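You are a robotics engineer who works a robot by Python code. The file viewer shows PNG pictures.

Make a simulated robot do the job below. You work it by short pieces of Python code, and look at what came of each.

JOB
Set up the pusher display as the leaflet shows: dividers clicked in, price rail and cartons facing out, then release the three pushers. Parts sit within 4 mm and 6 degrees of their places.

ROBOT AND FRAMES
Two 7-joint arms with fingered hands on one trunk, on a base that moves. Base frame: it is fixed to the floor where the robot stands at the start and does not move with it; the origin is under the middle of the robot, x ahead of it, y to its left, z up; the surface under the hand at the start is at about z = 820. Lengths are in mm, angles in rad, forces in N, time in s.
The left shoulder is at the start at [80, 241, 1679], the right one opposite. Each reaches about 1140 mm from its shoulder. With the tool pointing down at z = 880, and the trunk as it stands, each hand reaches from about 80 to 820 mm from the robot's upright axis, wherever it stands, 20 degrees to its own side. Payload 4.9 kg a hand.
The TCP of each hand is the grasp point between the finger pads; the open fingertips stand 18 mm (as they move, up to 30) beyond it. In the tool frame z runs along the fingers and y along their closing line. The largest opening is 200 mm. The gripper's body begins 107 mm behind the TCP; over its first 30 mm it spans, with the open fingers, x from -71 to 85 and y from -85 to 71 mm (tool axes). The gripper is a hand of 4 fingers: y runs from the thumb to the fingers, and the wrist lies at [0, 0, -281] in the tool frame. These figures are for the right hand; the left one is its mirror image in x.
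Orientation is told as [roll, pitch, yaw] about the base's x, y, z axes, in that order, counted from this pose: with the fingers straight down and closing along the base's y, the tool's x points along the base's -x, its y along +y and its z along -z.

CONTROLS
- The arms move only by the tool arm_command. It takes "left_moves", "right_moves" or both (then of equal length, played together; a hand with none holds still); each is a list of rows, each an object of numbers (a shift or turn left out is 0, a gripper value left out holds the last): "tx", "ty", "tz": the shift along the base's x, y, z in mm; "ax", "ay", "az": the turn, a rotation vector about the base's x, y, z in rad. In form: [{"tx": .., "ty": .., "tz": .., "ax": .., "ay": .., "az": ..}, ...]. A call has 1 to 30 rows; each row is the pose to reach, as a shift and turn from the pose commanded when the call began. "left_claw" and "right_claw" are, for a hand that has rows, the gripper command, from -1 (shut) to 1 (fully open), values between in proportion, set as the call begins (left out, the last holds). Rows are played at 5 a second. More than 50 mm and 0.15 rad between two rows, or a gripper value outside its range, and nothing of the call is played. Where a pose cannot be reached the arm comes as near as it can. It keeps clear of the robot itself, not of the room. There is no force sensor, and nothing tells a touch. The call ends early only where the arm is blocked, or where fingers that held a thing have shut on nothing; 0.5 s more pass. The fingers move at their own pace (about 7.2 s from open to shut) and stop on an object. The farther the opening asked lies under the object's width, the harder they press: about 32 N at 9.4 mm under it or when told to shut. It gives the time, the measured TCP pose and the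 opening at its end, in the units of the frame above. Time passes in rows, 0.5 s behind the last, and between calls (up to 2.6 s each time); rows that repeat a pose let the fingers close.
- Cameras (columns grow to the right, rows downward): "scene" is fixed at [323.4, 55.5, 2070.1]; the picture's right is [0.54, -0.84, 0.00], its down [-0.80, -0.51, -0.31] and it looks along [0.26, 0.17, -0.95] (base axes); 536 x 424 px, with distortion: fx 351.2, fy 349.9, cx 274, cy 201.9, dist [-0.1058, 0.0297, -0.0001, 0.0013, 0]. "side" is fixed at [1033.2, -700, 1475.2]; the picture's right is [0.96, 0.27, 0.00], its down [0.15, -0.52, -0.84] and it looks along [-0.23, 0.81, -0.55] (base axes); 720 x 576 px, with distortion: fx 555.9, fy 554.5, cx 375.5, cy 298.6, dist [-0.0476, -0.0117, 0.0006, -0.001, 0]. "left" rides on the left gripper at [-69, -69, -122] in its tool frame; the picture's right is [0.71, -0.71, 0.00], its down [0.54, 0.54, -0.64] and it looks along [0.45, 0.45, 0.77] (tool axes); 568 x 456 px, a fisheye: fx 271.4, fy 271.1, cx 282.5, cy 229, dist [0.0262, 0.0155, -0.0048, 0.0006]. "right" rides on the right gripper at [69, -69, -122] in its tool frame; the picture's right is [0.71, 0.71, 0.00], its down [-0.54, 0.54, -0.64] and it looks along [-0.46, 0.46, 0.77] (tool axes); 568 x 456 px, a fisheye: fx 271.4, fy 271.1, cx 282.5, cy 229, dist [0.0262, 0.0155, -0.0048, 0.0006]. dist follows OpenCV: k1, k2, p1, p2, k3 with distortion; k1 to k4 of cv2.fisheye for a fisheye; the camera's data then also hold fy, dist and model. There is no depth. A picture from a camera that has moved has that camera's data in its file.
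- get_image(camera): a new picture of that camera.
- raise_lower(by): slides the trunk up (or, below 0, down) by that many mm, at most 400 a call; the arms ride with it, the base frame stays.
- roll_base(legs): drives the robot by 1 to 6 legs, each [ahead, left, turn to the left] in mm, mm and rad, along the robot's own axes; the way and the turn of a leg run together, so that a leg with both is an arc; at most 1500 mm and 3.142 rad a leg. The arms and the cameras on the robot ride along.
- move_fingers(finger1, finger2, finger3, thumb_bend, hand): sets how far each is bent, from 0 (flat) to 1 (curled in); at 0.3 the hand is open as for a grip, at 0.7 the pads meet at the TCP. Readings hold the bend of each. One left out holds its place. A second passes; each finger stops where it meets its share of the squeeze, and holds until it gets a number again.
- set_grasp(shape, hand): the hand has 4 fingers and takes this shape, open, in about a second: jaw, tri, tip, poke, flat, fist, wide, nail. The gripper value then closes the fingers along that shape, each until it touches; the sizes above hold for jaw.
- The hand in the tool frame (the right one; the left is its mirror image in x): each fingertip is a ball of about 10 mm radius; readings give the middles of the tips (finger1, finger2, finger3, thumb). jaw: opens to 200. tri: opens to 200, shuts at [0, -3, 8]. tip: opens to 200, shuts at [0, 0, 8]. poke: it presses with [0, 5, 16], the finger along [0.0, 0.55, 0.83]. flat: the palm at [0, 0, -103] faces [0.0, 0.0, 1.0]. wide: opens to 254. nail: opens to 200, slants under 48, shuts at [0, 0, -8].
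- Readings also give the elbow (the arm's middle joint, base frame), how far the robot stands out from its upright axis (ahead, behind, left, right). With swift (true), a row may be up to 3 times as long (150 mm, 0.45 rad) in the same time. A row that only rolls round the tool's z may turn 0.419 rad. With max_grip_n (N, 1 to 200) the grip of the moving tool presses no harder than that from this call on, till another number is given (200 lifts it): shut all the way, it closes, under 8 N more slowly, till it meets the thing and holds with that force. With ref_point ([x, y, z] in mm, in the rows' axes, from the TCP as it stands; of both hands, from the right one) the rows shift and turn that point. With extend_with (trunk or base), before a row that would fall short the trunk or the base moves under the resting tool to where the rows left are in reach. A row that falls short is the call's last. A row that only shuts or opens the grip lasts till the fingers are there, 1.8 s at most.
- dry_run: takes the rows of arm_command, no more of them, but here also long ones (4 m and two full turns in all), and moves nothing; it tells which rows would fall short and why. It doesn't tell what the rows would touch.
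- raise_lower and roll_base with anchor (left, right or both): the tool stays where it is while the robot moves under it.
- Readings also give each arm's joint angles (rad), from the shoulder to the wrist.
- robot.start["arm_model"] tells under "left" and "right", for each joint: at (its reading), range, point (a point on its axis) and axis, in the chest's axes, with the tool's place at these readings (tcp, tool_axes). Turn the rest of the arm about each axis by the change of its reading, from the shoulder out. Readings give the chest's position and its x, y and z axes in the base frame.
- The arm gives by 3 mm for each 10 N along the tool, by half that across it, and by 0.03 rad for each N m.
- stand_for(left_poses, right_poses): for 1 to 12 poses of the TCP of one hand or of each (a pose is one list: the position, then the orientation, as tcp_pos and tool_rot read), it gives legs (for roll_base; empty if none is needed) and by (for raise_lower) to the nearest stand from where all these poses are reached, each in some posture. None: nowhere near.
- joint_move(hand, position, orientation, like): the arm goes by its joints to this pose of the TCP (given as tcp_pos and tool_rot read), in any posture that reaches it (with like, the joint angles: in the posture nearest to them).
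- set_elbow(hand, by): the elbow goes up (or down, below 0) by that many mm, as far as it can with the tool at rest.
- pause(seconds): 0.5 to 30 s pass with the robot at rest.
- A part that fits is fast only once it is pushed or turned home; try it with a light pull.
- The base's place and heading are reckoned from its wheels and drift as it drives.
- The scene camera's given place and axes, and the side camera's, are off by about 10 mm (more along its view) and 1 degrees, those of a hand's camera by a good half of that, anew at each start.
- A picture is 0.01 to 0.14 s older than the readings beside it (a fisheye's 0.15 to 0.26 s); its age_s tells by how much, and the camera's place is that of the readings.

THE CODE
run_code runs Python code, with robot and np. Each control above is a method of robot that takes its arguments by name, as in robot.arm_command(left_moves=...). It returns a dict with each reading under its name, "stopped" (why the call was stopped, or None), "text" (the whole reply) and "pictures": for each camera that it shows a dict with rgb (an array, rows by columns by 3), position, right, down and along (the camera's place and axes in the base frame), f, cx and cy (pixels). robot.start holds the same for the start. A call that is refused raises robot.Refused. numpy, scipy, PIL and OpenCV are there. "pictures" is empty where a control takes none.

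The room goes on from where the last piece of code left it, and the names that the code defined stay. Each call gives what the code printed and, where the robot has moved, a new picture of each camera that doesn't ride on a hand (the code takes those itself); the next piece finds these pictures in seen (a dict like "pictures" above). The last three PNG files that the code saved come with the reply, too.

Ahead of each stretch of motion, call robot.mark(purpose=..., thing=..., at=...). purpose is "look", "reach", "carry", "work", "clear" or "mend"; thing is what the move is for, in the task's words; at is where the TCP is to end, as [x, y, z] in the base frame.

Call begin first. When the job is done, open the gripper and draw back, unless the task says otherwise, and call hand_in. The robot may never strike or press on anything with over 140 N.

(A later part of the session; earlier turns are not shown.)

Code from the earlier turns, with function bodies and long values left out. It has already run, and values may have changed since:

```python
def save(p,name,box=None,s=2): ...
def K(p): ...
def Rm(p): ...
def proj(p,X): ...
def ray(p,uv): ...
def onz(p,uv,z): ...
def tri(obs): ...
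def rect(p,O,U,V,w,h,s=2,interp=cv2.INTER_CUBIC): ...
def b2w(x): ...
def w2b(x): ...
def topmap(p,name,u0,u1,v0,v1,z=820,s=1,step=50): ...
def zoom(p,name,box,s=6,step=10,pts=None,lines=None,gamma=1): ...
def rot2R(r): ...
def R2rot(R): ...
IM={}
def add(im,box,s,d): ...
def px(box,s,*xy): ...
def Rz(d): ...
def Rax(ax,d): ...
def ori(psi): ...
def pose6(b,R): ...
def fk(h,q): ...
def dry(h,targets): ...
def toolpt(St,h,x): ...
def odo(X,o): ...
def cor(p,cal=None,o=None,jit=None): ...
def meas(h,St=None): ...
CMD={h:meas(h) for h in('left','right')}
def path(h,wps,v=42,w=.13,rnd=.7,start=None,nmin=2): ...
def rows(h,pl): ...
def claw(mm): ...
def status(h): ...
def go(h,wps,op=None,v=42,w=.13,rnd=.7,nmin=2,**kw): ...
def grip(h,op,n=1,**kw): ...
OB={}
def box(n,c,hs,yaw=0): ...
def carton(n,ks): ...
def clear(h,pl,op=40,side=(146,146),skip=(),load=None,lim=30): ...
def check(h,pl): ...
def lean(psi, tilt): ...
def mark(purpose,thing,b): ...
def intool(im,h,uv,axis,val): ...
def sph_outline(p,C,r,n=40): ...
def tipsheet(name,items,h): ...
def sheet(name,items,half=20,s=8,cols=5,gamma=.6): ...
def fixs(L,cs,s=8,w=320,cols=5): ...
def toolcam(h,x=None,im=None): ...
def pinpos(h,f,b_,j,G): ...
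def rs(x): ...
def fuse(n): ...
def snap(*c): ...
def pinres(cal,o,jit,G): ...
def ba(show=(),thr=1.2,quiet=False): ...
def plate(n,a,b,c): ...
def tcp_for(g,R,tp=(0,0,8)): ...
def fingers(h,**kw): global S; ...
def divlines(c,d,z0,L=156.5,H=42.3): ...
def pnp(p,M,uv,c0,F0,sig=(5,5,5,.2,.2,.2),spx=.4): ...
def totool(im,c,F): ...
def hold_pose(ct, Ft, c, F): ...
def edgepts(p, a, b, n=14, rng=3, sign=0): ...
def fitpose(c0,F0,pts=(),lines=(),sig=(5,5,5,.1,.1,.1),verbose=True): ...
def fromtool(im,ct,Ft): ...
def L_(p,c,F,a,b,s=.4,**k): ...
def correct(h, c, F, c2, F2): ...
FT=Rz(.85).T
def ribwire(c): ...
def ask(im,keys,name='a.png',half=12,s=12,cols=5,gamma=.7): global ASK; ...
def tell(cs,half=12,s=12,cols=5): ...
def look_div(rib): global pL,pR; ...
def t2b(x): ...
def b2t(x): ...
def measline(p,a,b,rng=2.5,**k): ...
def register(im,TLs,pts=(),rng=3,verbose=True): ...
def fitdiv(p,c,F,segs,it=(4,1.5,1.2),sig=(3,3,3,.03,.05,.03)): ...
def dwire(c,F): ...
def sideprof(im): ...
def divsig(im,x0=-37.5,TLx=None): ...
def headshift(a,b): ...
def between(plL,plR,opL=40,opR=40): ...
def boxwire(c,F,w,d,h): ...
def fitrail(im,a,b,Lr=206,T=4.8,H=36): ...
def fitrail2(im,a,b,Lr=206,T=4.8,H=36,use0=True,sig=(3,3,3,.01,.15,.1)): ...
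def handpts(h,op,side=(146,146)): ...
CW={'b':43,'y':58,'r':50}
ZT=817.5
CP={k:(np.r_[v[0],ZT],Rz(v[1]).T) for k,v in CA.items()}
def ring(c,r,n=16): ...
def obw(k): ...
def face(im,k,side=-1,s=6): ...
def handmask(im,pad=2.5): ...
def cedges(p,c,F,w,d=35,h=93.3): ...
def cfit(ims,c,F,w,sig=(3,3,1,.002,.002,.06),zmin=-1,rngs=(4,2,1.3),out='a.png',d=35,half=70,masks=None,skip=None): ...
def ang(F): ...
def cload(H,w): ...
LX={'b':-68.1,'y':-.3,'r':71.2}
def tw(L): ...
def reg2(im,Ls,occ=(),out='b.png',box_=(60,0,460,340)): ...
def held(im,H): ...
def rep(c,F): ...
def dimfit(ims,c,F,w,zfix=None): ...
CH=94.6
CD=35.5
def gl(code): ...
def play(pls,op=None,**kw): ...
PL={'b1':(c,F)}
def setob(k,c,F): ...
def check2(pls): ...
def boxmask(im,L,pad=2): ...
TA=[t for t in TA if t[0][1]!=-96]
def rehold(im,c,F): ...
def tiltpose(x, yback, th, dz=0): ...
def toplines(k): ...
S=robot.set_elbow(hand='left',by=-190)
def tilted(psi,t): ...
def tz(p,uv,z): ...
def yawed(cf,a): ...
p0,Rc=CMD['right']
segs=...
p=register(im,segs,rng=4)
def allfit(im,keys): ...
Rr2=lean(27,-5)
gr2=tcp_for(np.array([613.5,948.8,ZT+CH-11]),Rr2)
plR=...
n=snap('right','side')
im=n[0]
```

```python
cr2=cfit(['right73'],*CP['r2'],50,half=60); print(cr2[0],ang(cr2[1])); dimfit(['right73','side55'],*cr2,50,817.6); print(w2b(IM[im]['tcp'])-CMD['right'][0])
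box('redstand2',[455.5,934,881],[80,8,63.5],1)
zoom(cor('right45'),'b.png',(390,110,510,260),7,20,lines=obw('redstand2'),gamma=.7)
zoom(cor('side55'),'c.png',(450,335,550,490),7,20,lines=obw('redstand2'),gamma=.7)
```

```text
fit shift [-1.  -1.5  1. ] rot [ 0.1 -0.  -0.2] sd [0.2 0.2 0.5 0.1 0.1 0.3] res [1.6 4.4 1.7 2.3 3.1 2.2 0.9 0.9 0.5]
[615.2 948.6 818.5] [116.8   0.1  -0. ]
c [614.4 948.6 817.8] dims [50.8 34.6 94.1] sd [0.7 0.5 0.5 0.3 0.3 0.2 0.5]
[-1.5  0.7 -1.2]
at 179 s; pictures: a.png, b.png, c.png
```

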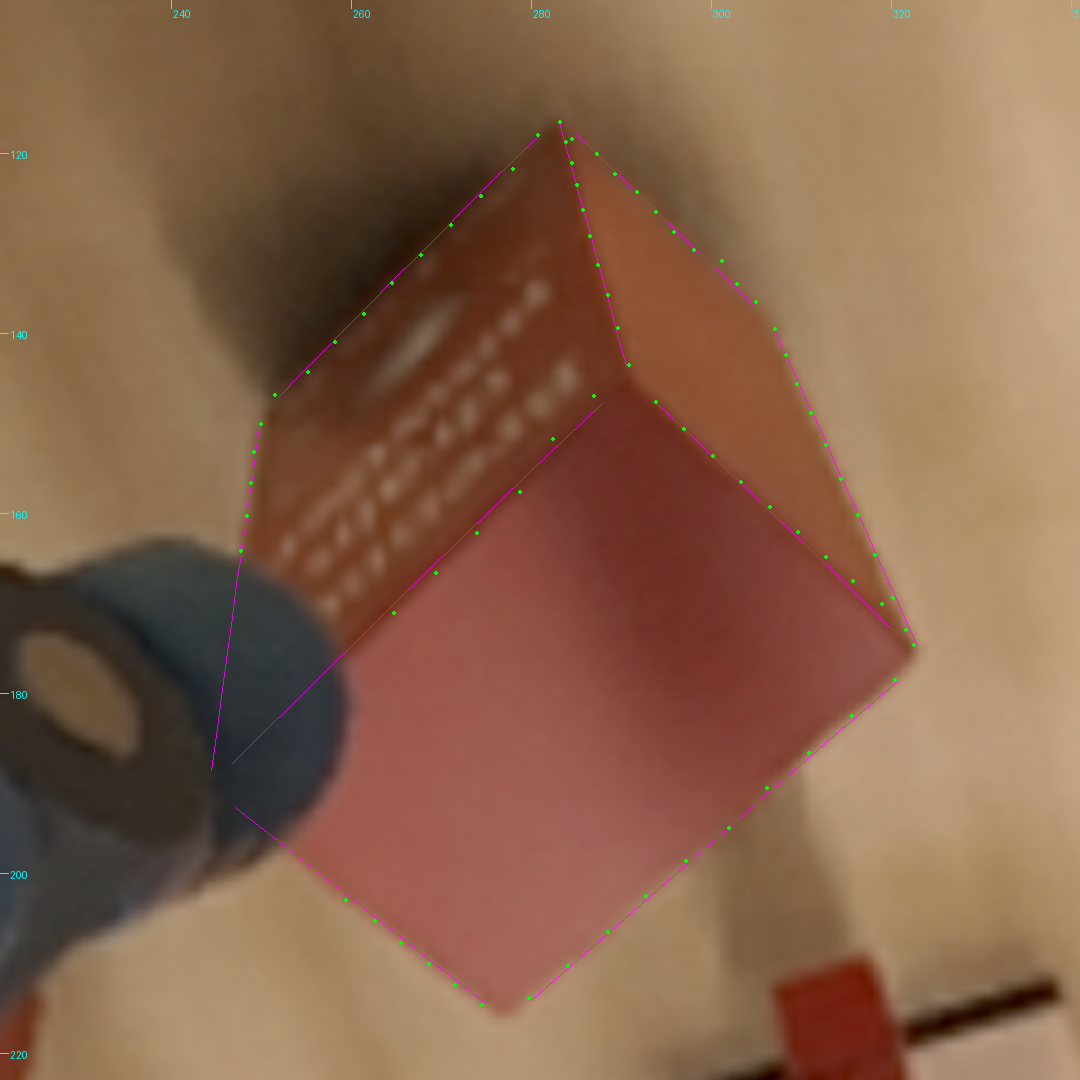

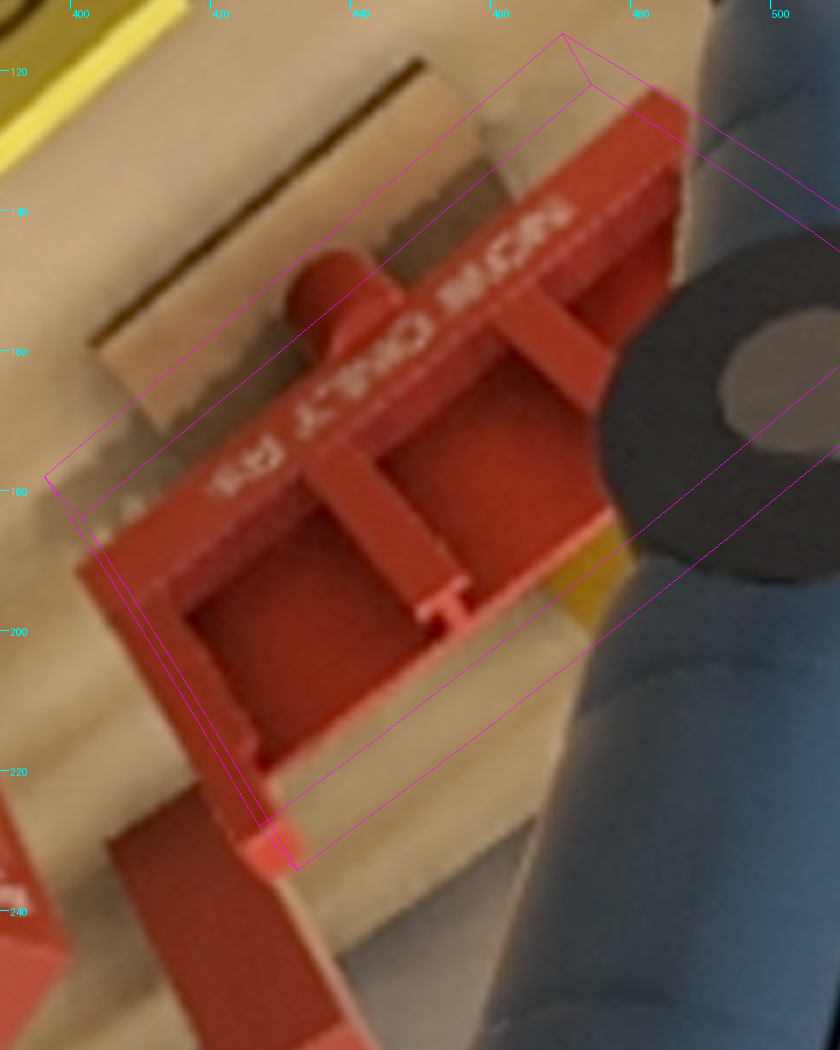

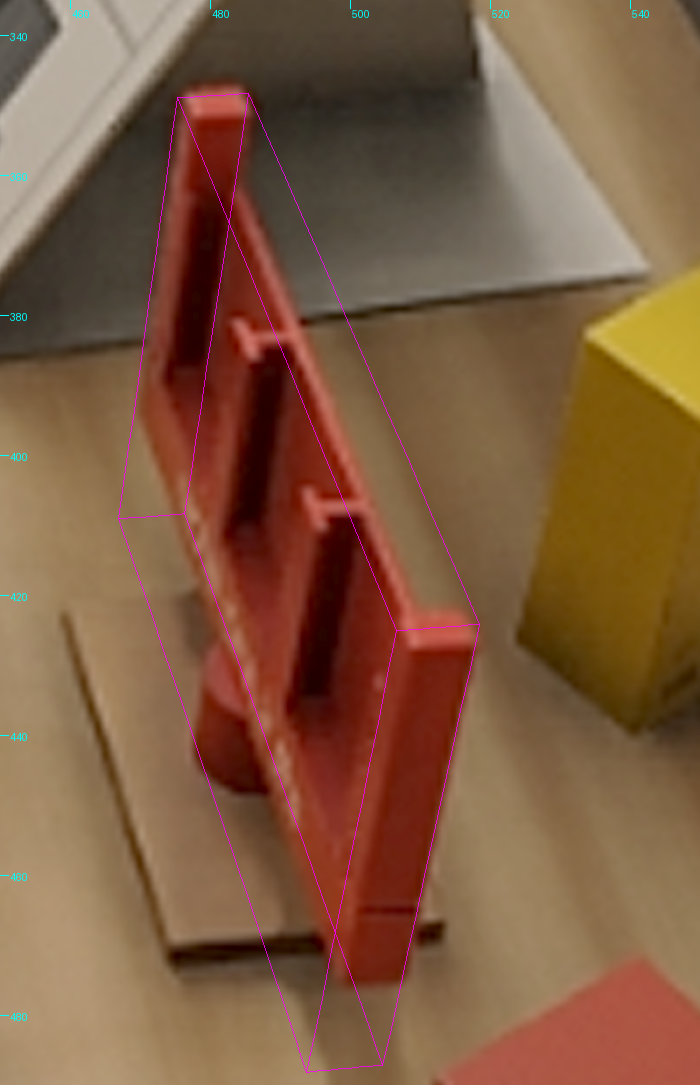

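```python
for u1,u2 in [((238,845),(410,649)),((266,879),(478,646))]:
    r_=tri([(cor('right45'),px((390,110),7,u1)[0]),(cor('side55'),px((450,335),7,u2)[0])]); print(w2b(r_[0]),r_[1:])
OB.pop('redstand2'); box('redstand',[456.5,934.5,881],[84,7,63.5],1)
cc=np.array([614.8,948.6,817.8]); Fc=cr2[1]
for t in(0,3,5):
    R_=Rax(b2w(Fc[0]),t)@lean(26.8,-5); g_=tcp_for(cc+np.array([-1,-1.8,CH-11])@Fc,R_); print(t,end=' ')
    clear('right',[(g_+[0,0,z],R_) for z in(40,30,20,10,0)],op=54,side=(146,5),skip=('r2',))
```

```text
[540.7 928.2 944.6] ([array([0.2, 0.1]), array([-0.1,  0.2])],)
[540.9 941.1 944.3] ([array([0.3, 0.2]), array([-0.2,  0.3])],)
0 clear 5 {'redstand': (4.4, 'f2a', 4), 'sample': (15.3, 'tha', 0)}
3 clear 5 {'redstand': (8.0, 'f2a', 4), 'sample': (12.8, 'tha', 4)}
5 clear 5 {'redstand': (10.5, 'f2a', 4), 'sample': (11.2, 'tha', 0)}
at 179 s; pictures: none, as the robot has not moved
```

```python
CW['r']=50.6
R_=Rax(b2w(Fc[0]),4)@lean(26.8,-5); g_=tcp_for(cc+np.array([-2,-1.8,CH-11])@Fc,R_)+[1.2,-.4,.5]
plR=path('right',[(g_+[0,0,35],R_),(g_,R_)],v=14,w=.04)
clear('right',plR,op=54,side=(146,5),skip=('r2',))
play({'right':plR})
n=snap('right','side'); im=n[0]
cr2=cfit([im],cc,Fc,50.6,half=85); print(cr2[0],totool(im,cr2[0]+[0,0,CH-11],cr2[1])[0])
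```

```text
clear 6 {'sample': (10.5, 'tha', 5), 'redstand': (11.1, 'f2a', 5)}
right tcp [619.6 947.8 910.9] err [ 0.8 -0.3  1.1] roterr [0.13, 0.13, 0.15] w 136.5 elbow [ 632.4  613.  1396.9] q [1.073, 1.204, -1.955, 1.077, 1.44, -1.173, -1.925] 
  tips [[145.9, 0.2, -12.3], [0.1, 37.1, 7.2], [25.6, -0.3, -57.2], [0.1, -36.9, 7.8]] bend [0.0, 0.59, 1.0, 0.59] chest z 1570.4 t 180.5
snap ['right74', 'side74']
fit shift [-0.9 -0.6 -1.6] rot [ 0.  -0.1 -0. ] sd [0.2 0.3 0.4 0.1 0.1 0.2] res [5.3 1.7 5.1 2.7 4.  5.3 0.8 1.8 2.3]
[615.7 948.  816.2] [-2.6  1.8  9.3]
at 180 s; pictures: scene, side, a.png
```

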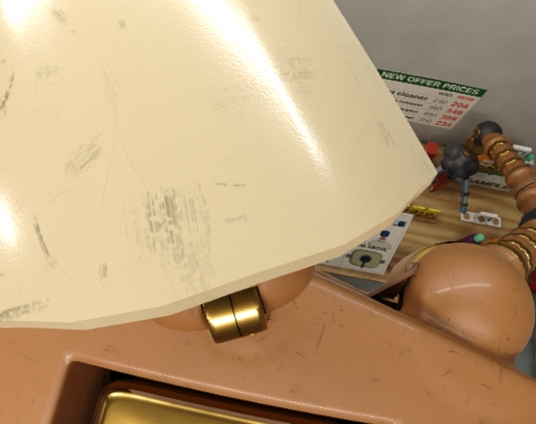

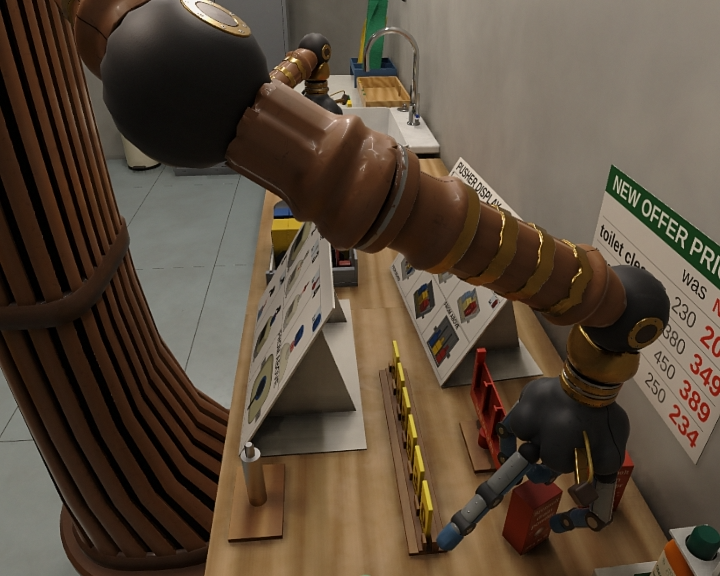

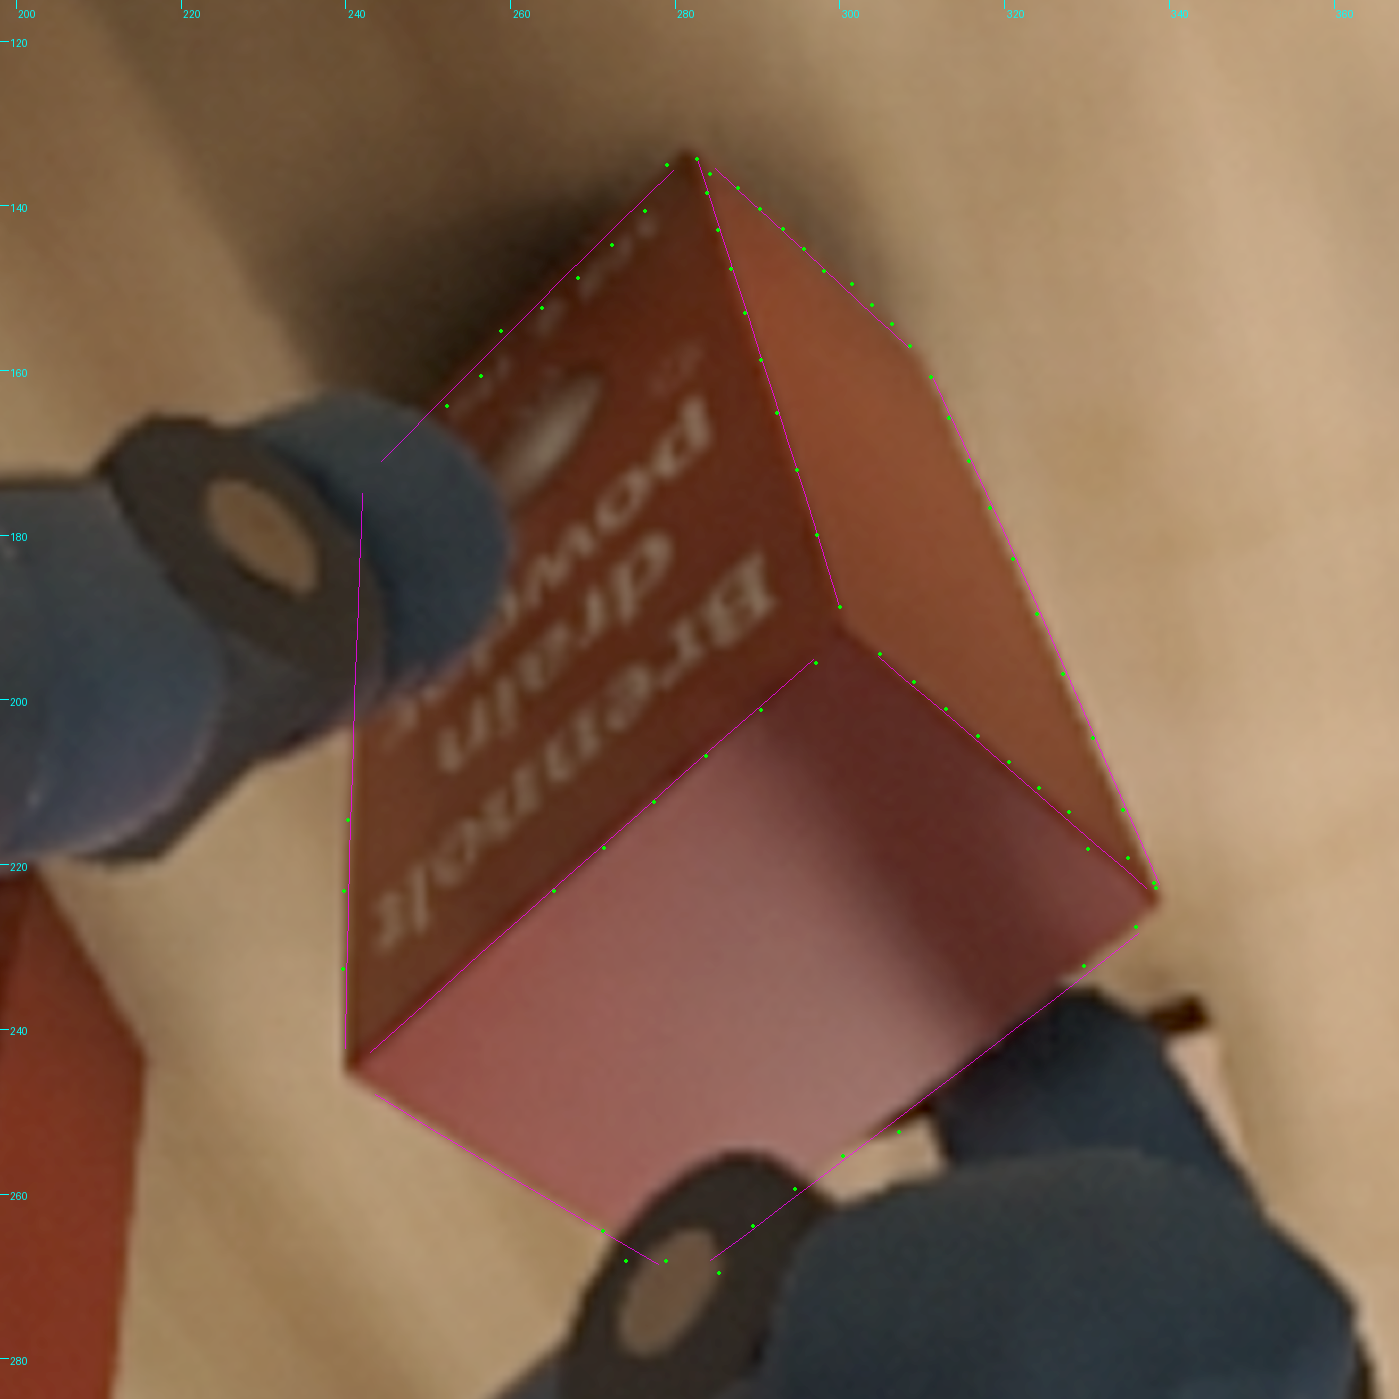

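```python
_hp=handpts
def handpts(h,op,side=(146,146)):
    nm,c,r=_hp(h,op,(side[0],max(side[1],1)))
    if side[1]<0 or (h=='right' and 20<side[1]<28):   # curled finger 3
        j=np.array([[-57,0,-122],[-38,0,-48],[0,0,-38],[26,0,-57.]]); new=np.concatenate([np.linspace(j[i],j[i+1],9)[1:] for i in range(3)])
        c[[i for i,k in enumerate(nm) if k.startswith('f3')]]=new
    return nm,c,r
dimfit(['right73','right74','side55'],*cr2,50.6,817.6)
fingers('right',finger2=.652,thumb_bend=.652)
n=snap('right'); im=n[0]; RD=34.8
c,F=cfit([im],*cr2,50.6,sig=(3,3,1.5,.05,.05,.06),half=85,d=RD); HR=totool(im,c,F); print(c,ang(F),HR[0])
OB.pop('r2')
ph,Rh=hold_pose(*HR,t2b([LX['r'],-58,56]),FT); print(ph)
pR0=CMD['right'][0]
plR=path('right',[(pR0+[3,0,45],None),(pR0+[3,-25,105],None),([560,875,1035],ori(8)),([440,868,1035],ori(-20)),([60,855,1038],ori(-75)),([-95,830,1050],ori(-88)),([-108,690,1052],None),([-85,610,1050],Rh),(ph+[0,0,58],Rh),(ph,Rh)],v=45,w=.14,rnd=.5)
clear('right',plR,op=35,side=(146,-1),load=cload(HR,51)); check2({'right':plR})
clear('right',[hold_pose(*HR,t2b([LX['r'],-64,z]),FT) for z in(40,20,0)],op=54,side=(146,-1))
```

```text
c [614.9 948.4 817.6] dims [50.8 34.5 94.3] sd [0.6 0.4 0.5 0.2 0.2 0.2 0.4]
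right tcp [619.2 947.8 911.4] err [ 0.4 -0.2  1.6] roterr [0.13, 0.13, 0.15] w 133.4 elbow [ 632.4  611.6 1393.1] q [1.073, 1.204, -1.955, 1.079, 1.44, -1.171, -1.925] 
  tips [[145.9, 0.2, -12.3], [0.3, 29.1, 10.9], [25.6, -0.3, -57.2], [-0.8, -20.9, 7.9]] bend [0.0, 0.61, 1.0, 0.66] chest z 1570.4 t 181.7
snap ['right75']
fit shift [0.4 1.3 2.3] rot [ 0.5 -0.1  0.7] sd [0.2 0.3 0.4 0.2 0.1 0.2] res [4.6 2.3 2.1 2.9 0.4 0.6 1.8 4.1]
[614.4 947.8 818.5] [117.5   0.6   0.1] [-9.4 -2.9 90.8]
[-66.6 602.6 975.4]
clear 29 {'bench': (19.4, 'load', 0), 'redstand': (18.3, 'load', 4), 'sample': (12.8, 'tha', 0), 'leafD': (19.0, 'f1tip', 7), 'y1': (16.7, 'load', 27), 'y2': (17.4, 'load', 27), 'div2': (11.3, 'load', 28), 'wallR': (23.7, 'load', 28), 'rail': (21.0, 'load', 28)}
29 every row is in reach
right fingertips at the last pose, as now bent (base frame): [[479.0, 419.0, 1000.0], [561.0, 298.0, 966.0], [523.0, 304.0, 1034.0], [515.0, 279.0, 965.0]]
right max step 44.5 0.138
clear 3 {'b1': (11.6, 'f1tip', 2), 'b2': (20.4, 'f1tip', 2)}
at 182 s; pictures: scene, side, a.png
```

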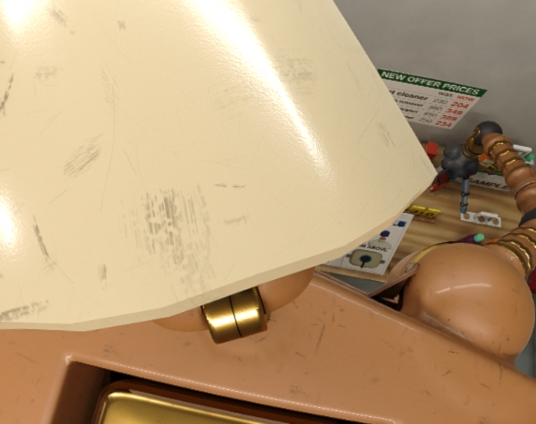

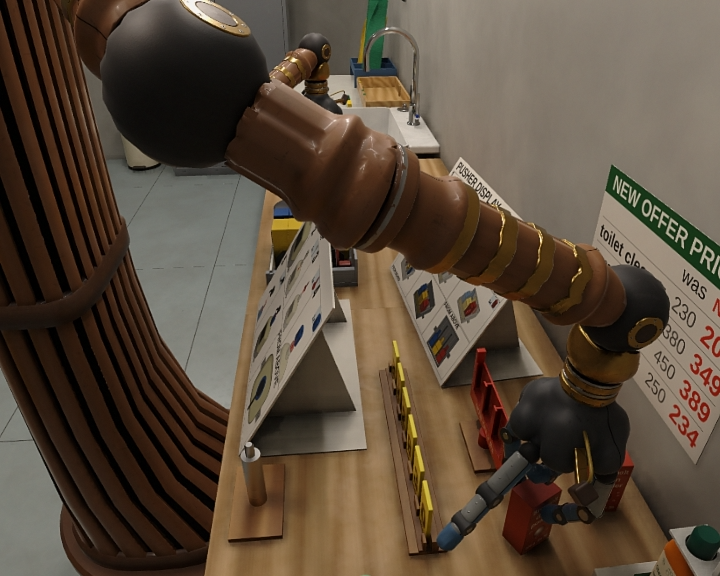

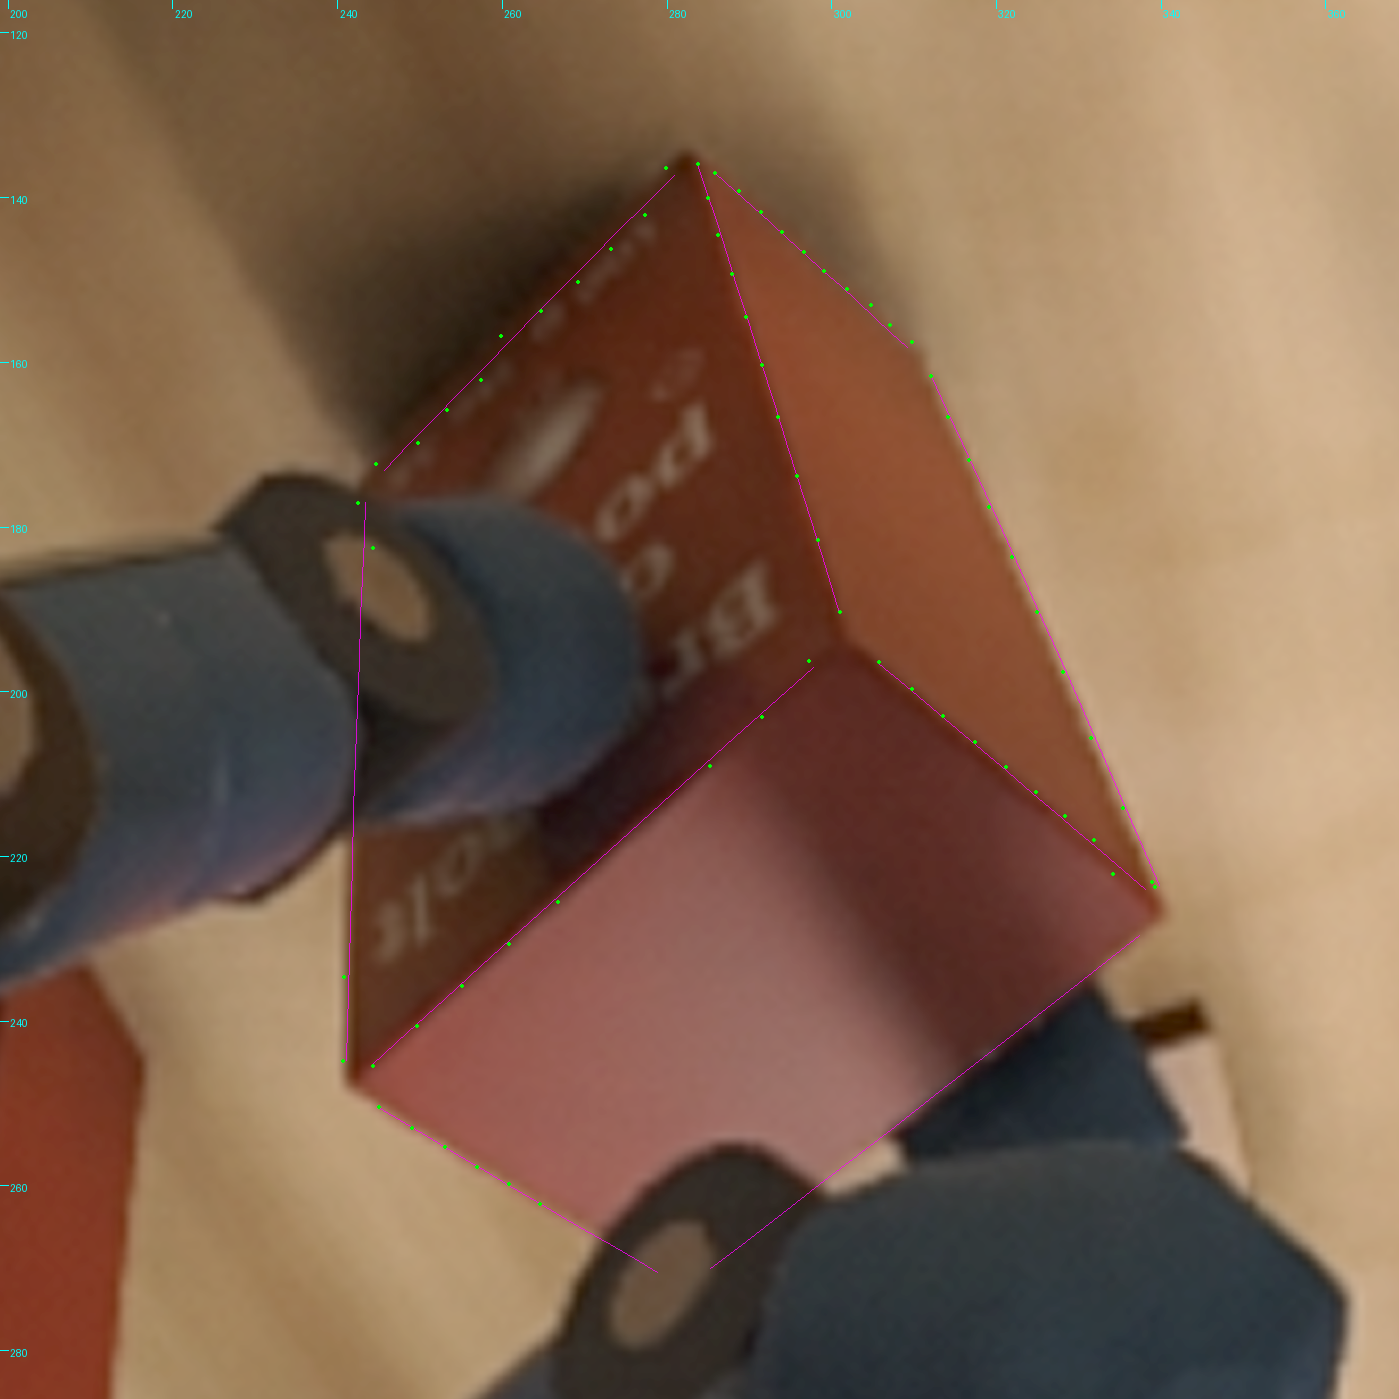

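```python
plR=path('right',[(pR0+[3,0,45],None),(pR0+[5,-35,105],None),([565,870,1035],ori(8)),([440,872,1035],ori(-20)),([60,855,1038],ori(-75)),([-72,815,1050],ori(-88)),([-76,650,1050],Rh),(ph+[0,8,50],Rh),(ph,Rh)],v=45,w=.13,rnd=.6)
clear('right',plR,op=35,side=(146,-1),load=cload(HR,51)); check2({'right':plR})
mark('carry','red carton',ph+[0,-6,-56])
play({'right':plR})
n=snap('right','side'); im=n[0]
zoom(cor(im),'b.png',(110,0,550,340),3,20,lines=tw(TA)+boxwire(*fromtool(im,*HR),50.6,RD,CH)+tw(toplines('b1')+toplines('b2')+toplines('y1')+toplines('y2')),gamma=.7)
```

```text
clear 28 {'bench': (19.3, 'load', 0), 'redstand': (18.1, 'load', 9), 'sample': (13.0, 'tha', 0), 'leafD': (20.7, 'f1tip', 8), 'y1': (16.7, 'load', 26), 'y2': (17.3, 'load', 26), 'div2': (11.3, 'load', 27), 'wallR': (23.7, 'load', 27), 'rail': (21.0, 'load', 27)}
28 every row is in reach
right fingertips at the last pose, as now bent (base frame): [[479.0, 419.0, 1000.0], [561.0, 298.0, 966.0], [523.0, 304.0, 1034.0], [515.0, 279.0, 965.0]]
right max step 44.7 0.129
right tcp [-66.4 602.8 976.1] err [0.2 0.1 0.7] roterr [-0.27, -0.06, -0.06] w 133.3 elbow [ 365.7  635.6 1210.5] q [0.447, 0.672, -1.958, 2.098, 0.552, -1.684, 1.737] 
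  tips [[144.3, -0.2, -12.7], [-1.0, 31.0, 12.0], [25.6, -0.3, -57.2], [-0.2, -20.8, 7.1]] bend [0.0, 0.61, 1.0, 0.66] chest z 1569.1 t 188.5
snap ['right76', 'side76']
at 188 s; pictures: scene, side, b.png
```

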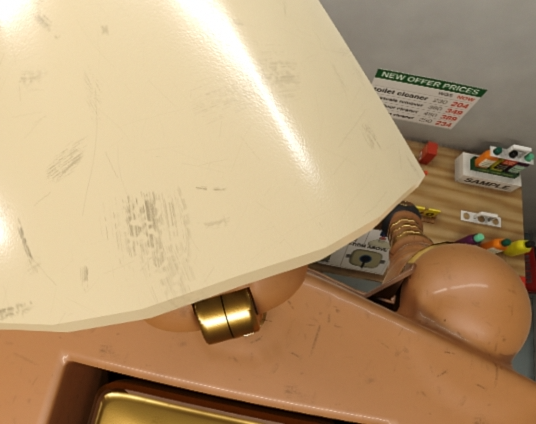

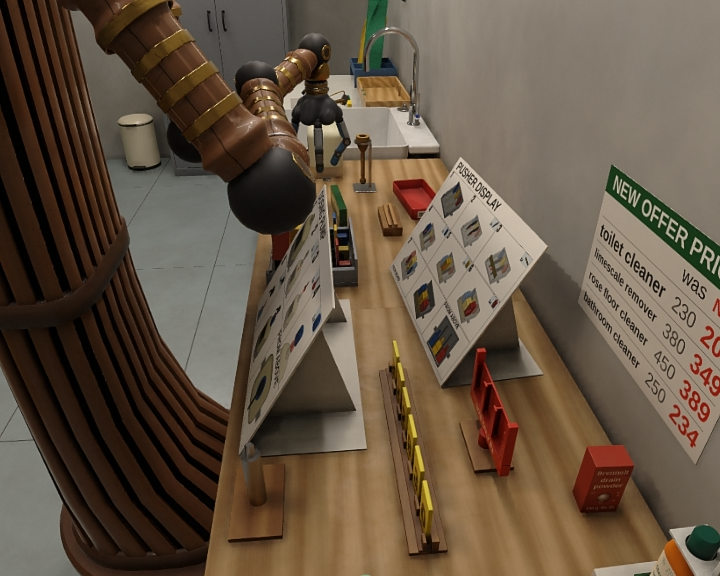

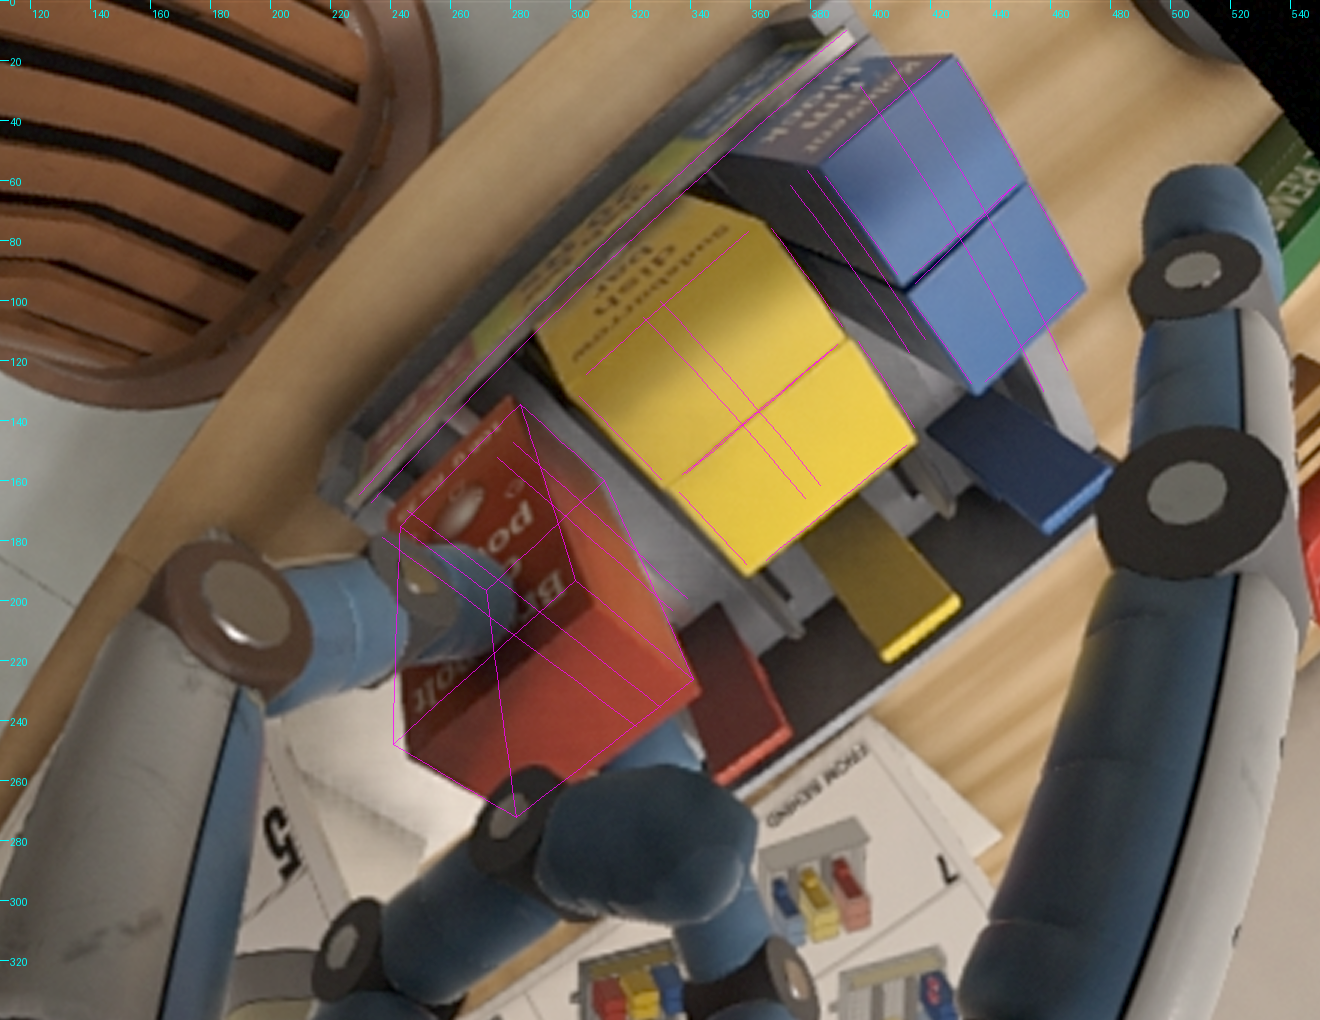

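```python
import inspect
print(im, len(TA)); print(TA)
segs=sum([toplines(k) for k in ('y1','y2','b1','b2')],[])
zoom(cor(im),'a.png',(110,0,510,400),3,20,lines=tw(segs+list(TA))+boxwire(*held(im,HR),50.6,34.8,CH),gamma=.7)
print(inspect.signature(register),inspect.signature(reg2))
```

```text
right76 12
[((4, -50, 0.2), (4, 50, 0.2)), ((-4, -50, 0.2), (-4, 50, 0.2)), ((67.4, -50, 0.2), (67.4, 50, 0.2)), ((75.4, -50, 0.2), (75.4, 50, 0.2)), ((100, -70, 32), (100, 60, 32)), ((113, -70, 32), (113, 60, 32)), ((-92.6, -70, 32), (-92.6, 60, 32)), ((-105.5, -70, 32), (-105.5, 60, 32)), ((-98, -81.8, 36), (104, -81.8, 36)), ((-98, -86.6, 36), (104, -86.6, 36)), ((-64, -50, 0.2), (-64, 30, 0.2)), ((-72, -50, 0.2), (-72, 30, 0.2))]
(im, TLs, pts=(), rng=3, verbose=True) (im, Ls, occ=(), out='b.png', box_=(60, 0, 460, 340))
at 188 s; pictures: a.png
```

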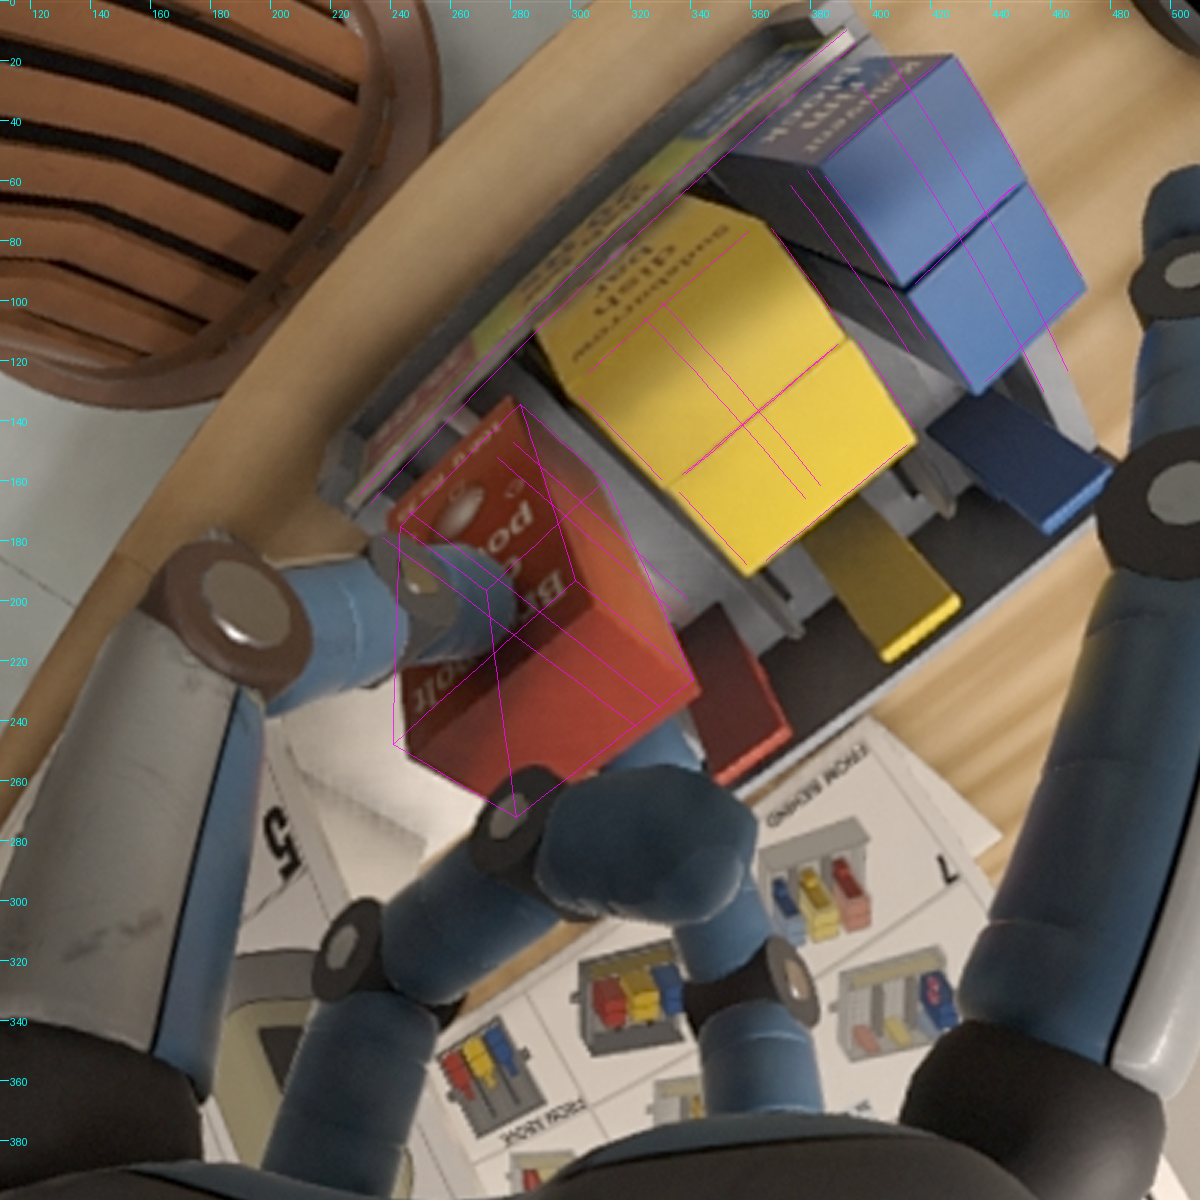

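```python
segs=sum([toplines(k) for k in ('y1','y2','b1','b2')],[])+[TA[8],TA[9]]
register(im,segs,rng=3)
c,F=held(im,HR); rep(c,F)
p=cor(im); zz=lambda q:np.array(q)/3+[110,0]
w_=50.6/2; d_=RD/2
pts=[(p,(-w_,-d_,CH),zz((592,595)),.6),(p,(w_,-d_,CH),zz((408,755)),.6),(p,(-w_,d_,CH),zz((702,690)),.6),(p,(-w_,-d_,0),zz((512,396)),.6)]
c,F=fitpose(c,F,pts=pts,sig=(2,6,1.5,.08,.03,.05)); rep(c,F)
c,F=cfit([im],c,F,50.6,sig=(2,2,1.5,.03,.03,.03),d=RD,rngs=(2.5,1.8,1.3),half=85); rep(c,F)
```

```text
reg right76 [-0.7 -0.3 -4. ] [-0.31, 0.59, -0.14] [3.2 1.4 2.1 1.1 0.8 1.1 1.4 1.7 1.1 0.9 4.  1.1 2.5 2.5 0.8 1.3 3.8 2.5]
bottom [ 69.8 -55.8  52.2] top [ 69.6 -56.4 146.8] yaw,tiltx,tilty [ 0.4 -0.1 -0.3]
fit shift [-0.4 -3.9  0.1] rot [-4.6  0.2 -0.7] sd [0.6 0.7 0.8 0.4 0.4 0.6] res [0.8 0.8 2.3 0.6]
bottom [ 69.4 -59.8  52.3] top [ 69.7 -52.7 146.6] yaw,tiltx,tilty [-0.4  0.1  4.3]
fit shift [ 0.1 -1.7 -0.5] rot [-1.7  0.6 -0.5] sd [0.2 0.2 0.3 0.1 0.1 0.2] res [1.1 2.1 2.  3.7 0.7 1.8 1.1 2.7]
bottom [ 69.6 -61.5  51.9] top [ 70.8 -51.6 145.9] yaw,tiltx,tilty [-1.   0.8  6. ]
at 188 s; pictures: a.png
```

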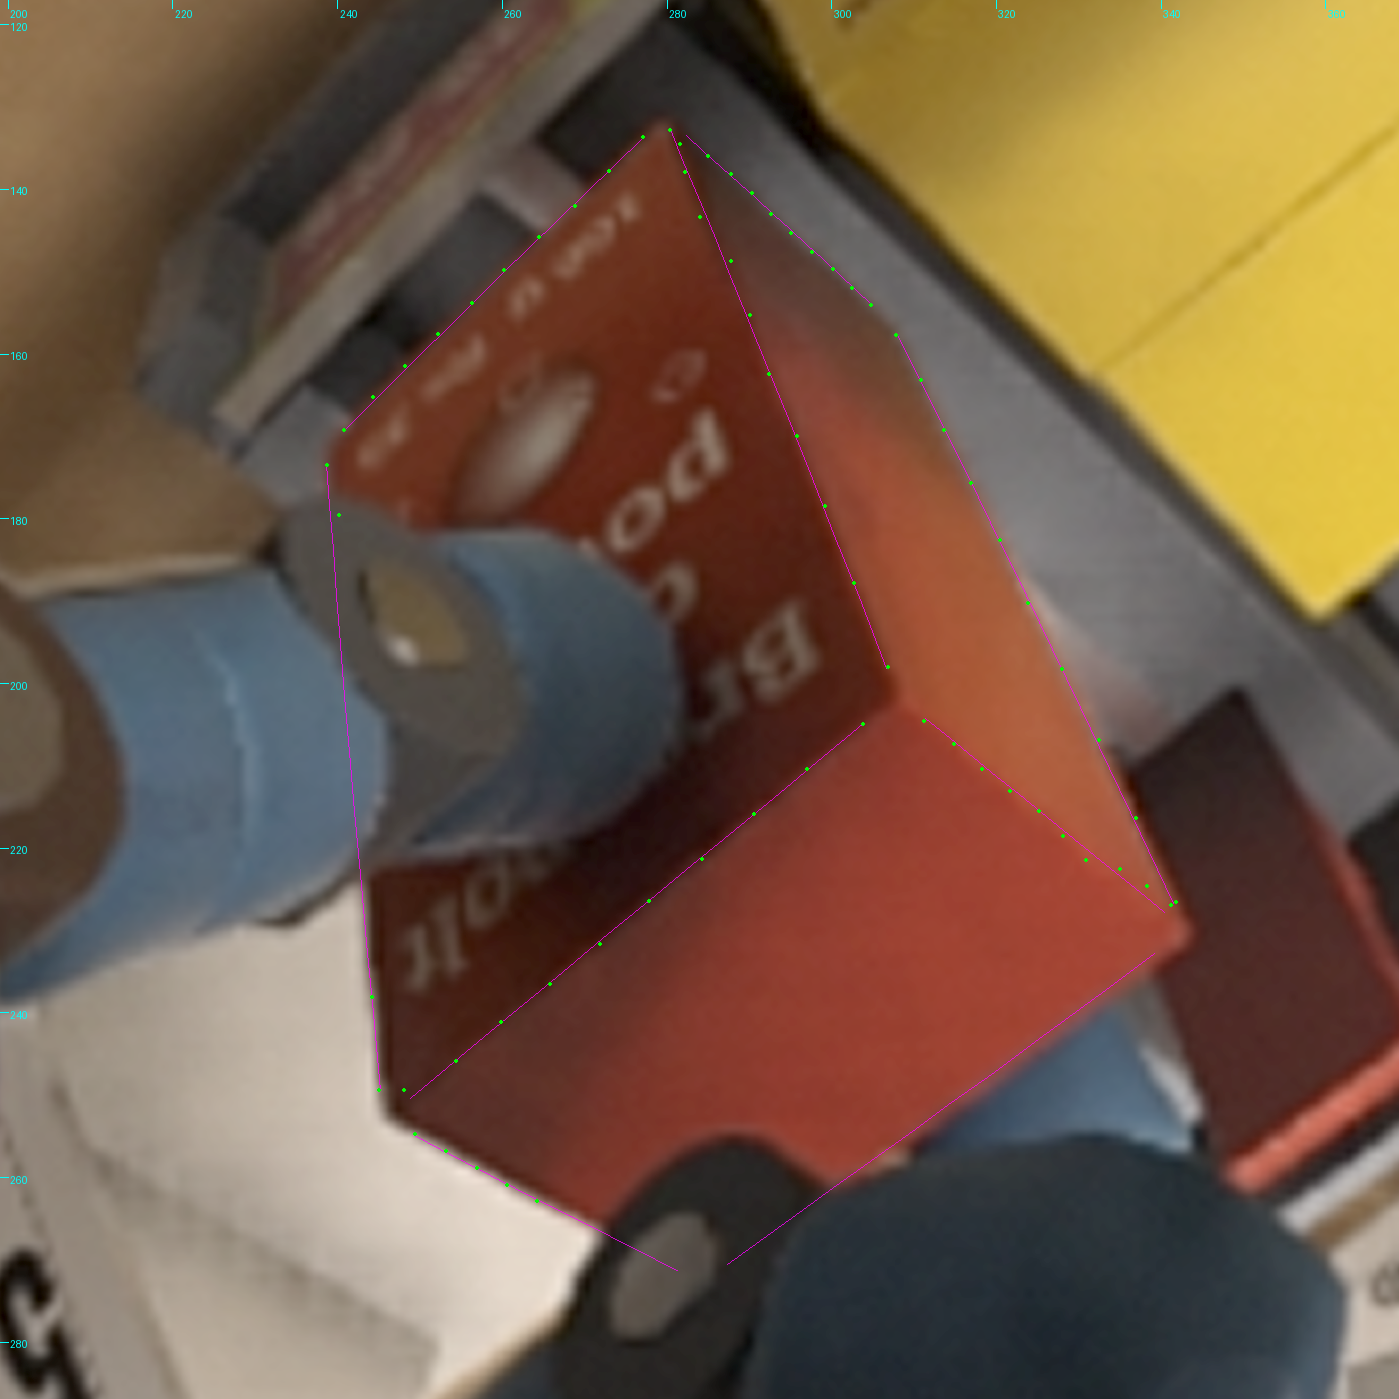

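```python
c,F=cfit([im],c,F,50.6,sig=(2,2,1.5,.03,.03,.03),d=35.5,rngs=(2.5,1.8,1.3),half=85); rep(c,F)
status('right')
wps=[correct('right',c,F,t2b([71.2,y,z]),FT) for y,z in((-58.5,46),(-60.5,28),(-62.8,6))]
pl=path('right',wps,v=12,w=.05)
for p_,R_ in wps: print(p_, w2b(R_[:,2]))
Hn=rehold(im,c,F)
clear('right',pl,(31,21),side=(146,-1),skip=('r2',),load=cload(Hn,51)); check2({'right':pl})
```

```text
fit shift [ 0.1  0.4 -0.2] rot [-0.1  0.  -0.2] sd [0.2 0.2 0.3 0.1 0.1 0.2] res [0.9 2.1 2.  3.8 0.6 1.9 0.9 2.3]
bottom [ 69.7 -61.1  51.6] top [ 71.  -51.2 145.7] yaw,tiltx,tilty [-1.1  0.8  6.1]
right tcp [-66.4 602.8 976.1] err [0.2 0.1 0.7] roterr [-0.27, -0.06, -0.06] w 133.3 elbow [ 365.7  635.6 1210.5] q [0.447, 0.672, -1.958, 2.098, 0.552, -1.684, 1.737] 
  tips [[144.3, -0.2, -12.7], [-1.0, 31.0, 12.0], [25.6, -0.3, -57.2], [-0.2, -20.8, 7.1]] bend [0.0, 0.61, 1.0, 0.66] chest z 1569.1 t 188.5
[-66.2 595.2 969.2] [-0.1  0.2 -1. ]
[-66.1 593.2 951.2] [-0.1  0.2 -1. ]
[-66.1 590.9 929.2] [-0.1  0.2 -1. ]
clear 8 {'wallR': (0.3, 'load', 7), 'rail': (-1.2, 'load', 7), 'y1': (17.2, 'load', 0), 'div2': (7.5, 'load', 3), 'y2': (18.2, 'load', 0), 'bench': (20.6, 'load', 7), 'b1': (19.4, 'f1tip', 7)}
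8 right hand would fall short: row 5, 6, 7, 8 (row 5: the arm would meet the other arm; short by 9.0 mm and 0.0 rad; another posture of the arm reaches the last pose; with extend_with the robot looks for a place from which the rows are in reach)
right fingertips at the last pose, as now bent (base frame): [[463.0, 411.0, 952.0], [553.0, 294.0, 922.0], [506.0, 297.0, 987.0], [506.0, 274.0, 918.0]]
right max step 10.1 0.036
at 188 s; pictures: scene, side, a.png
```

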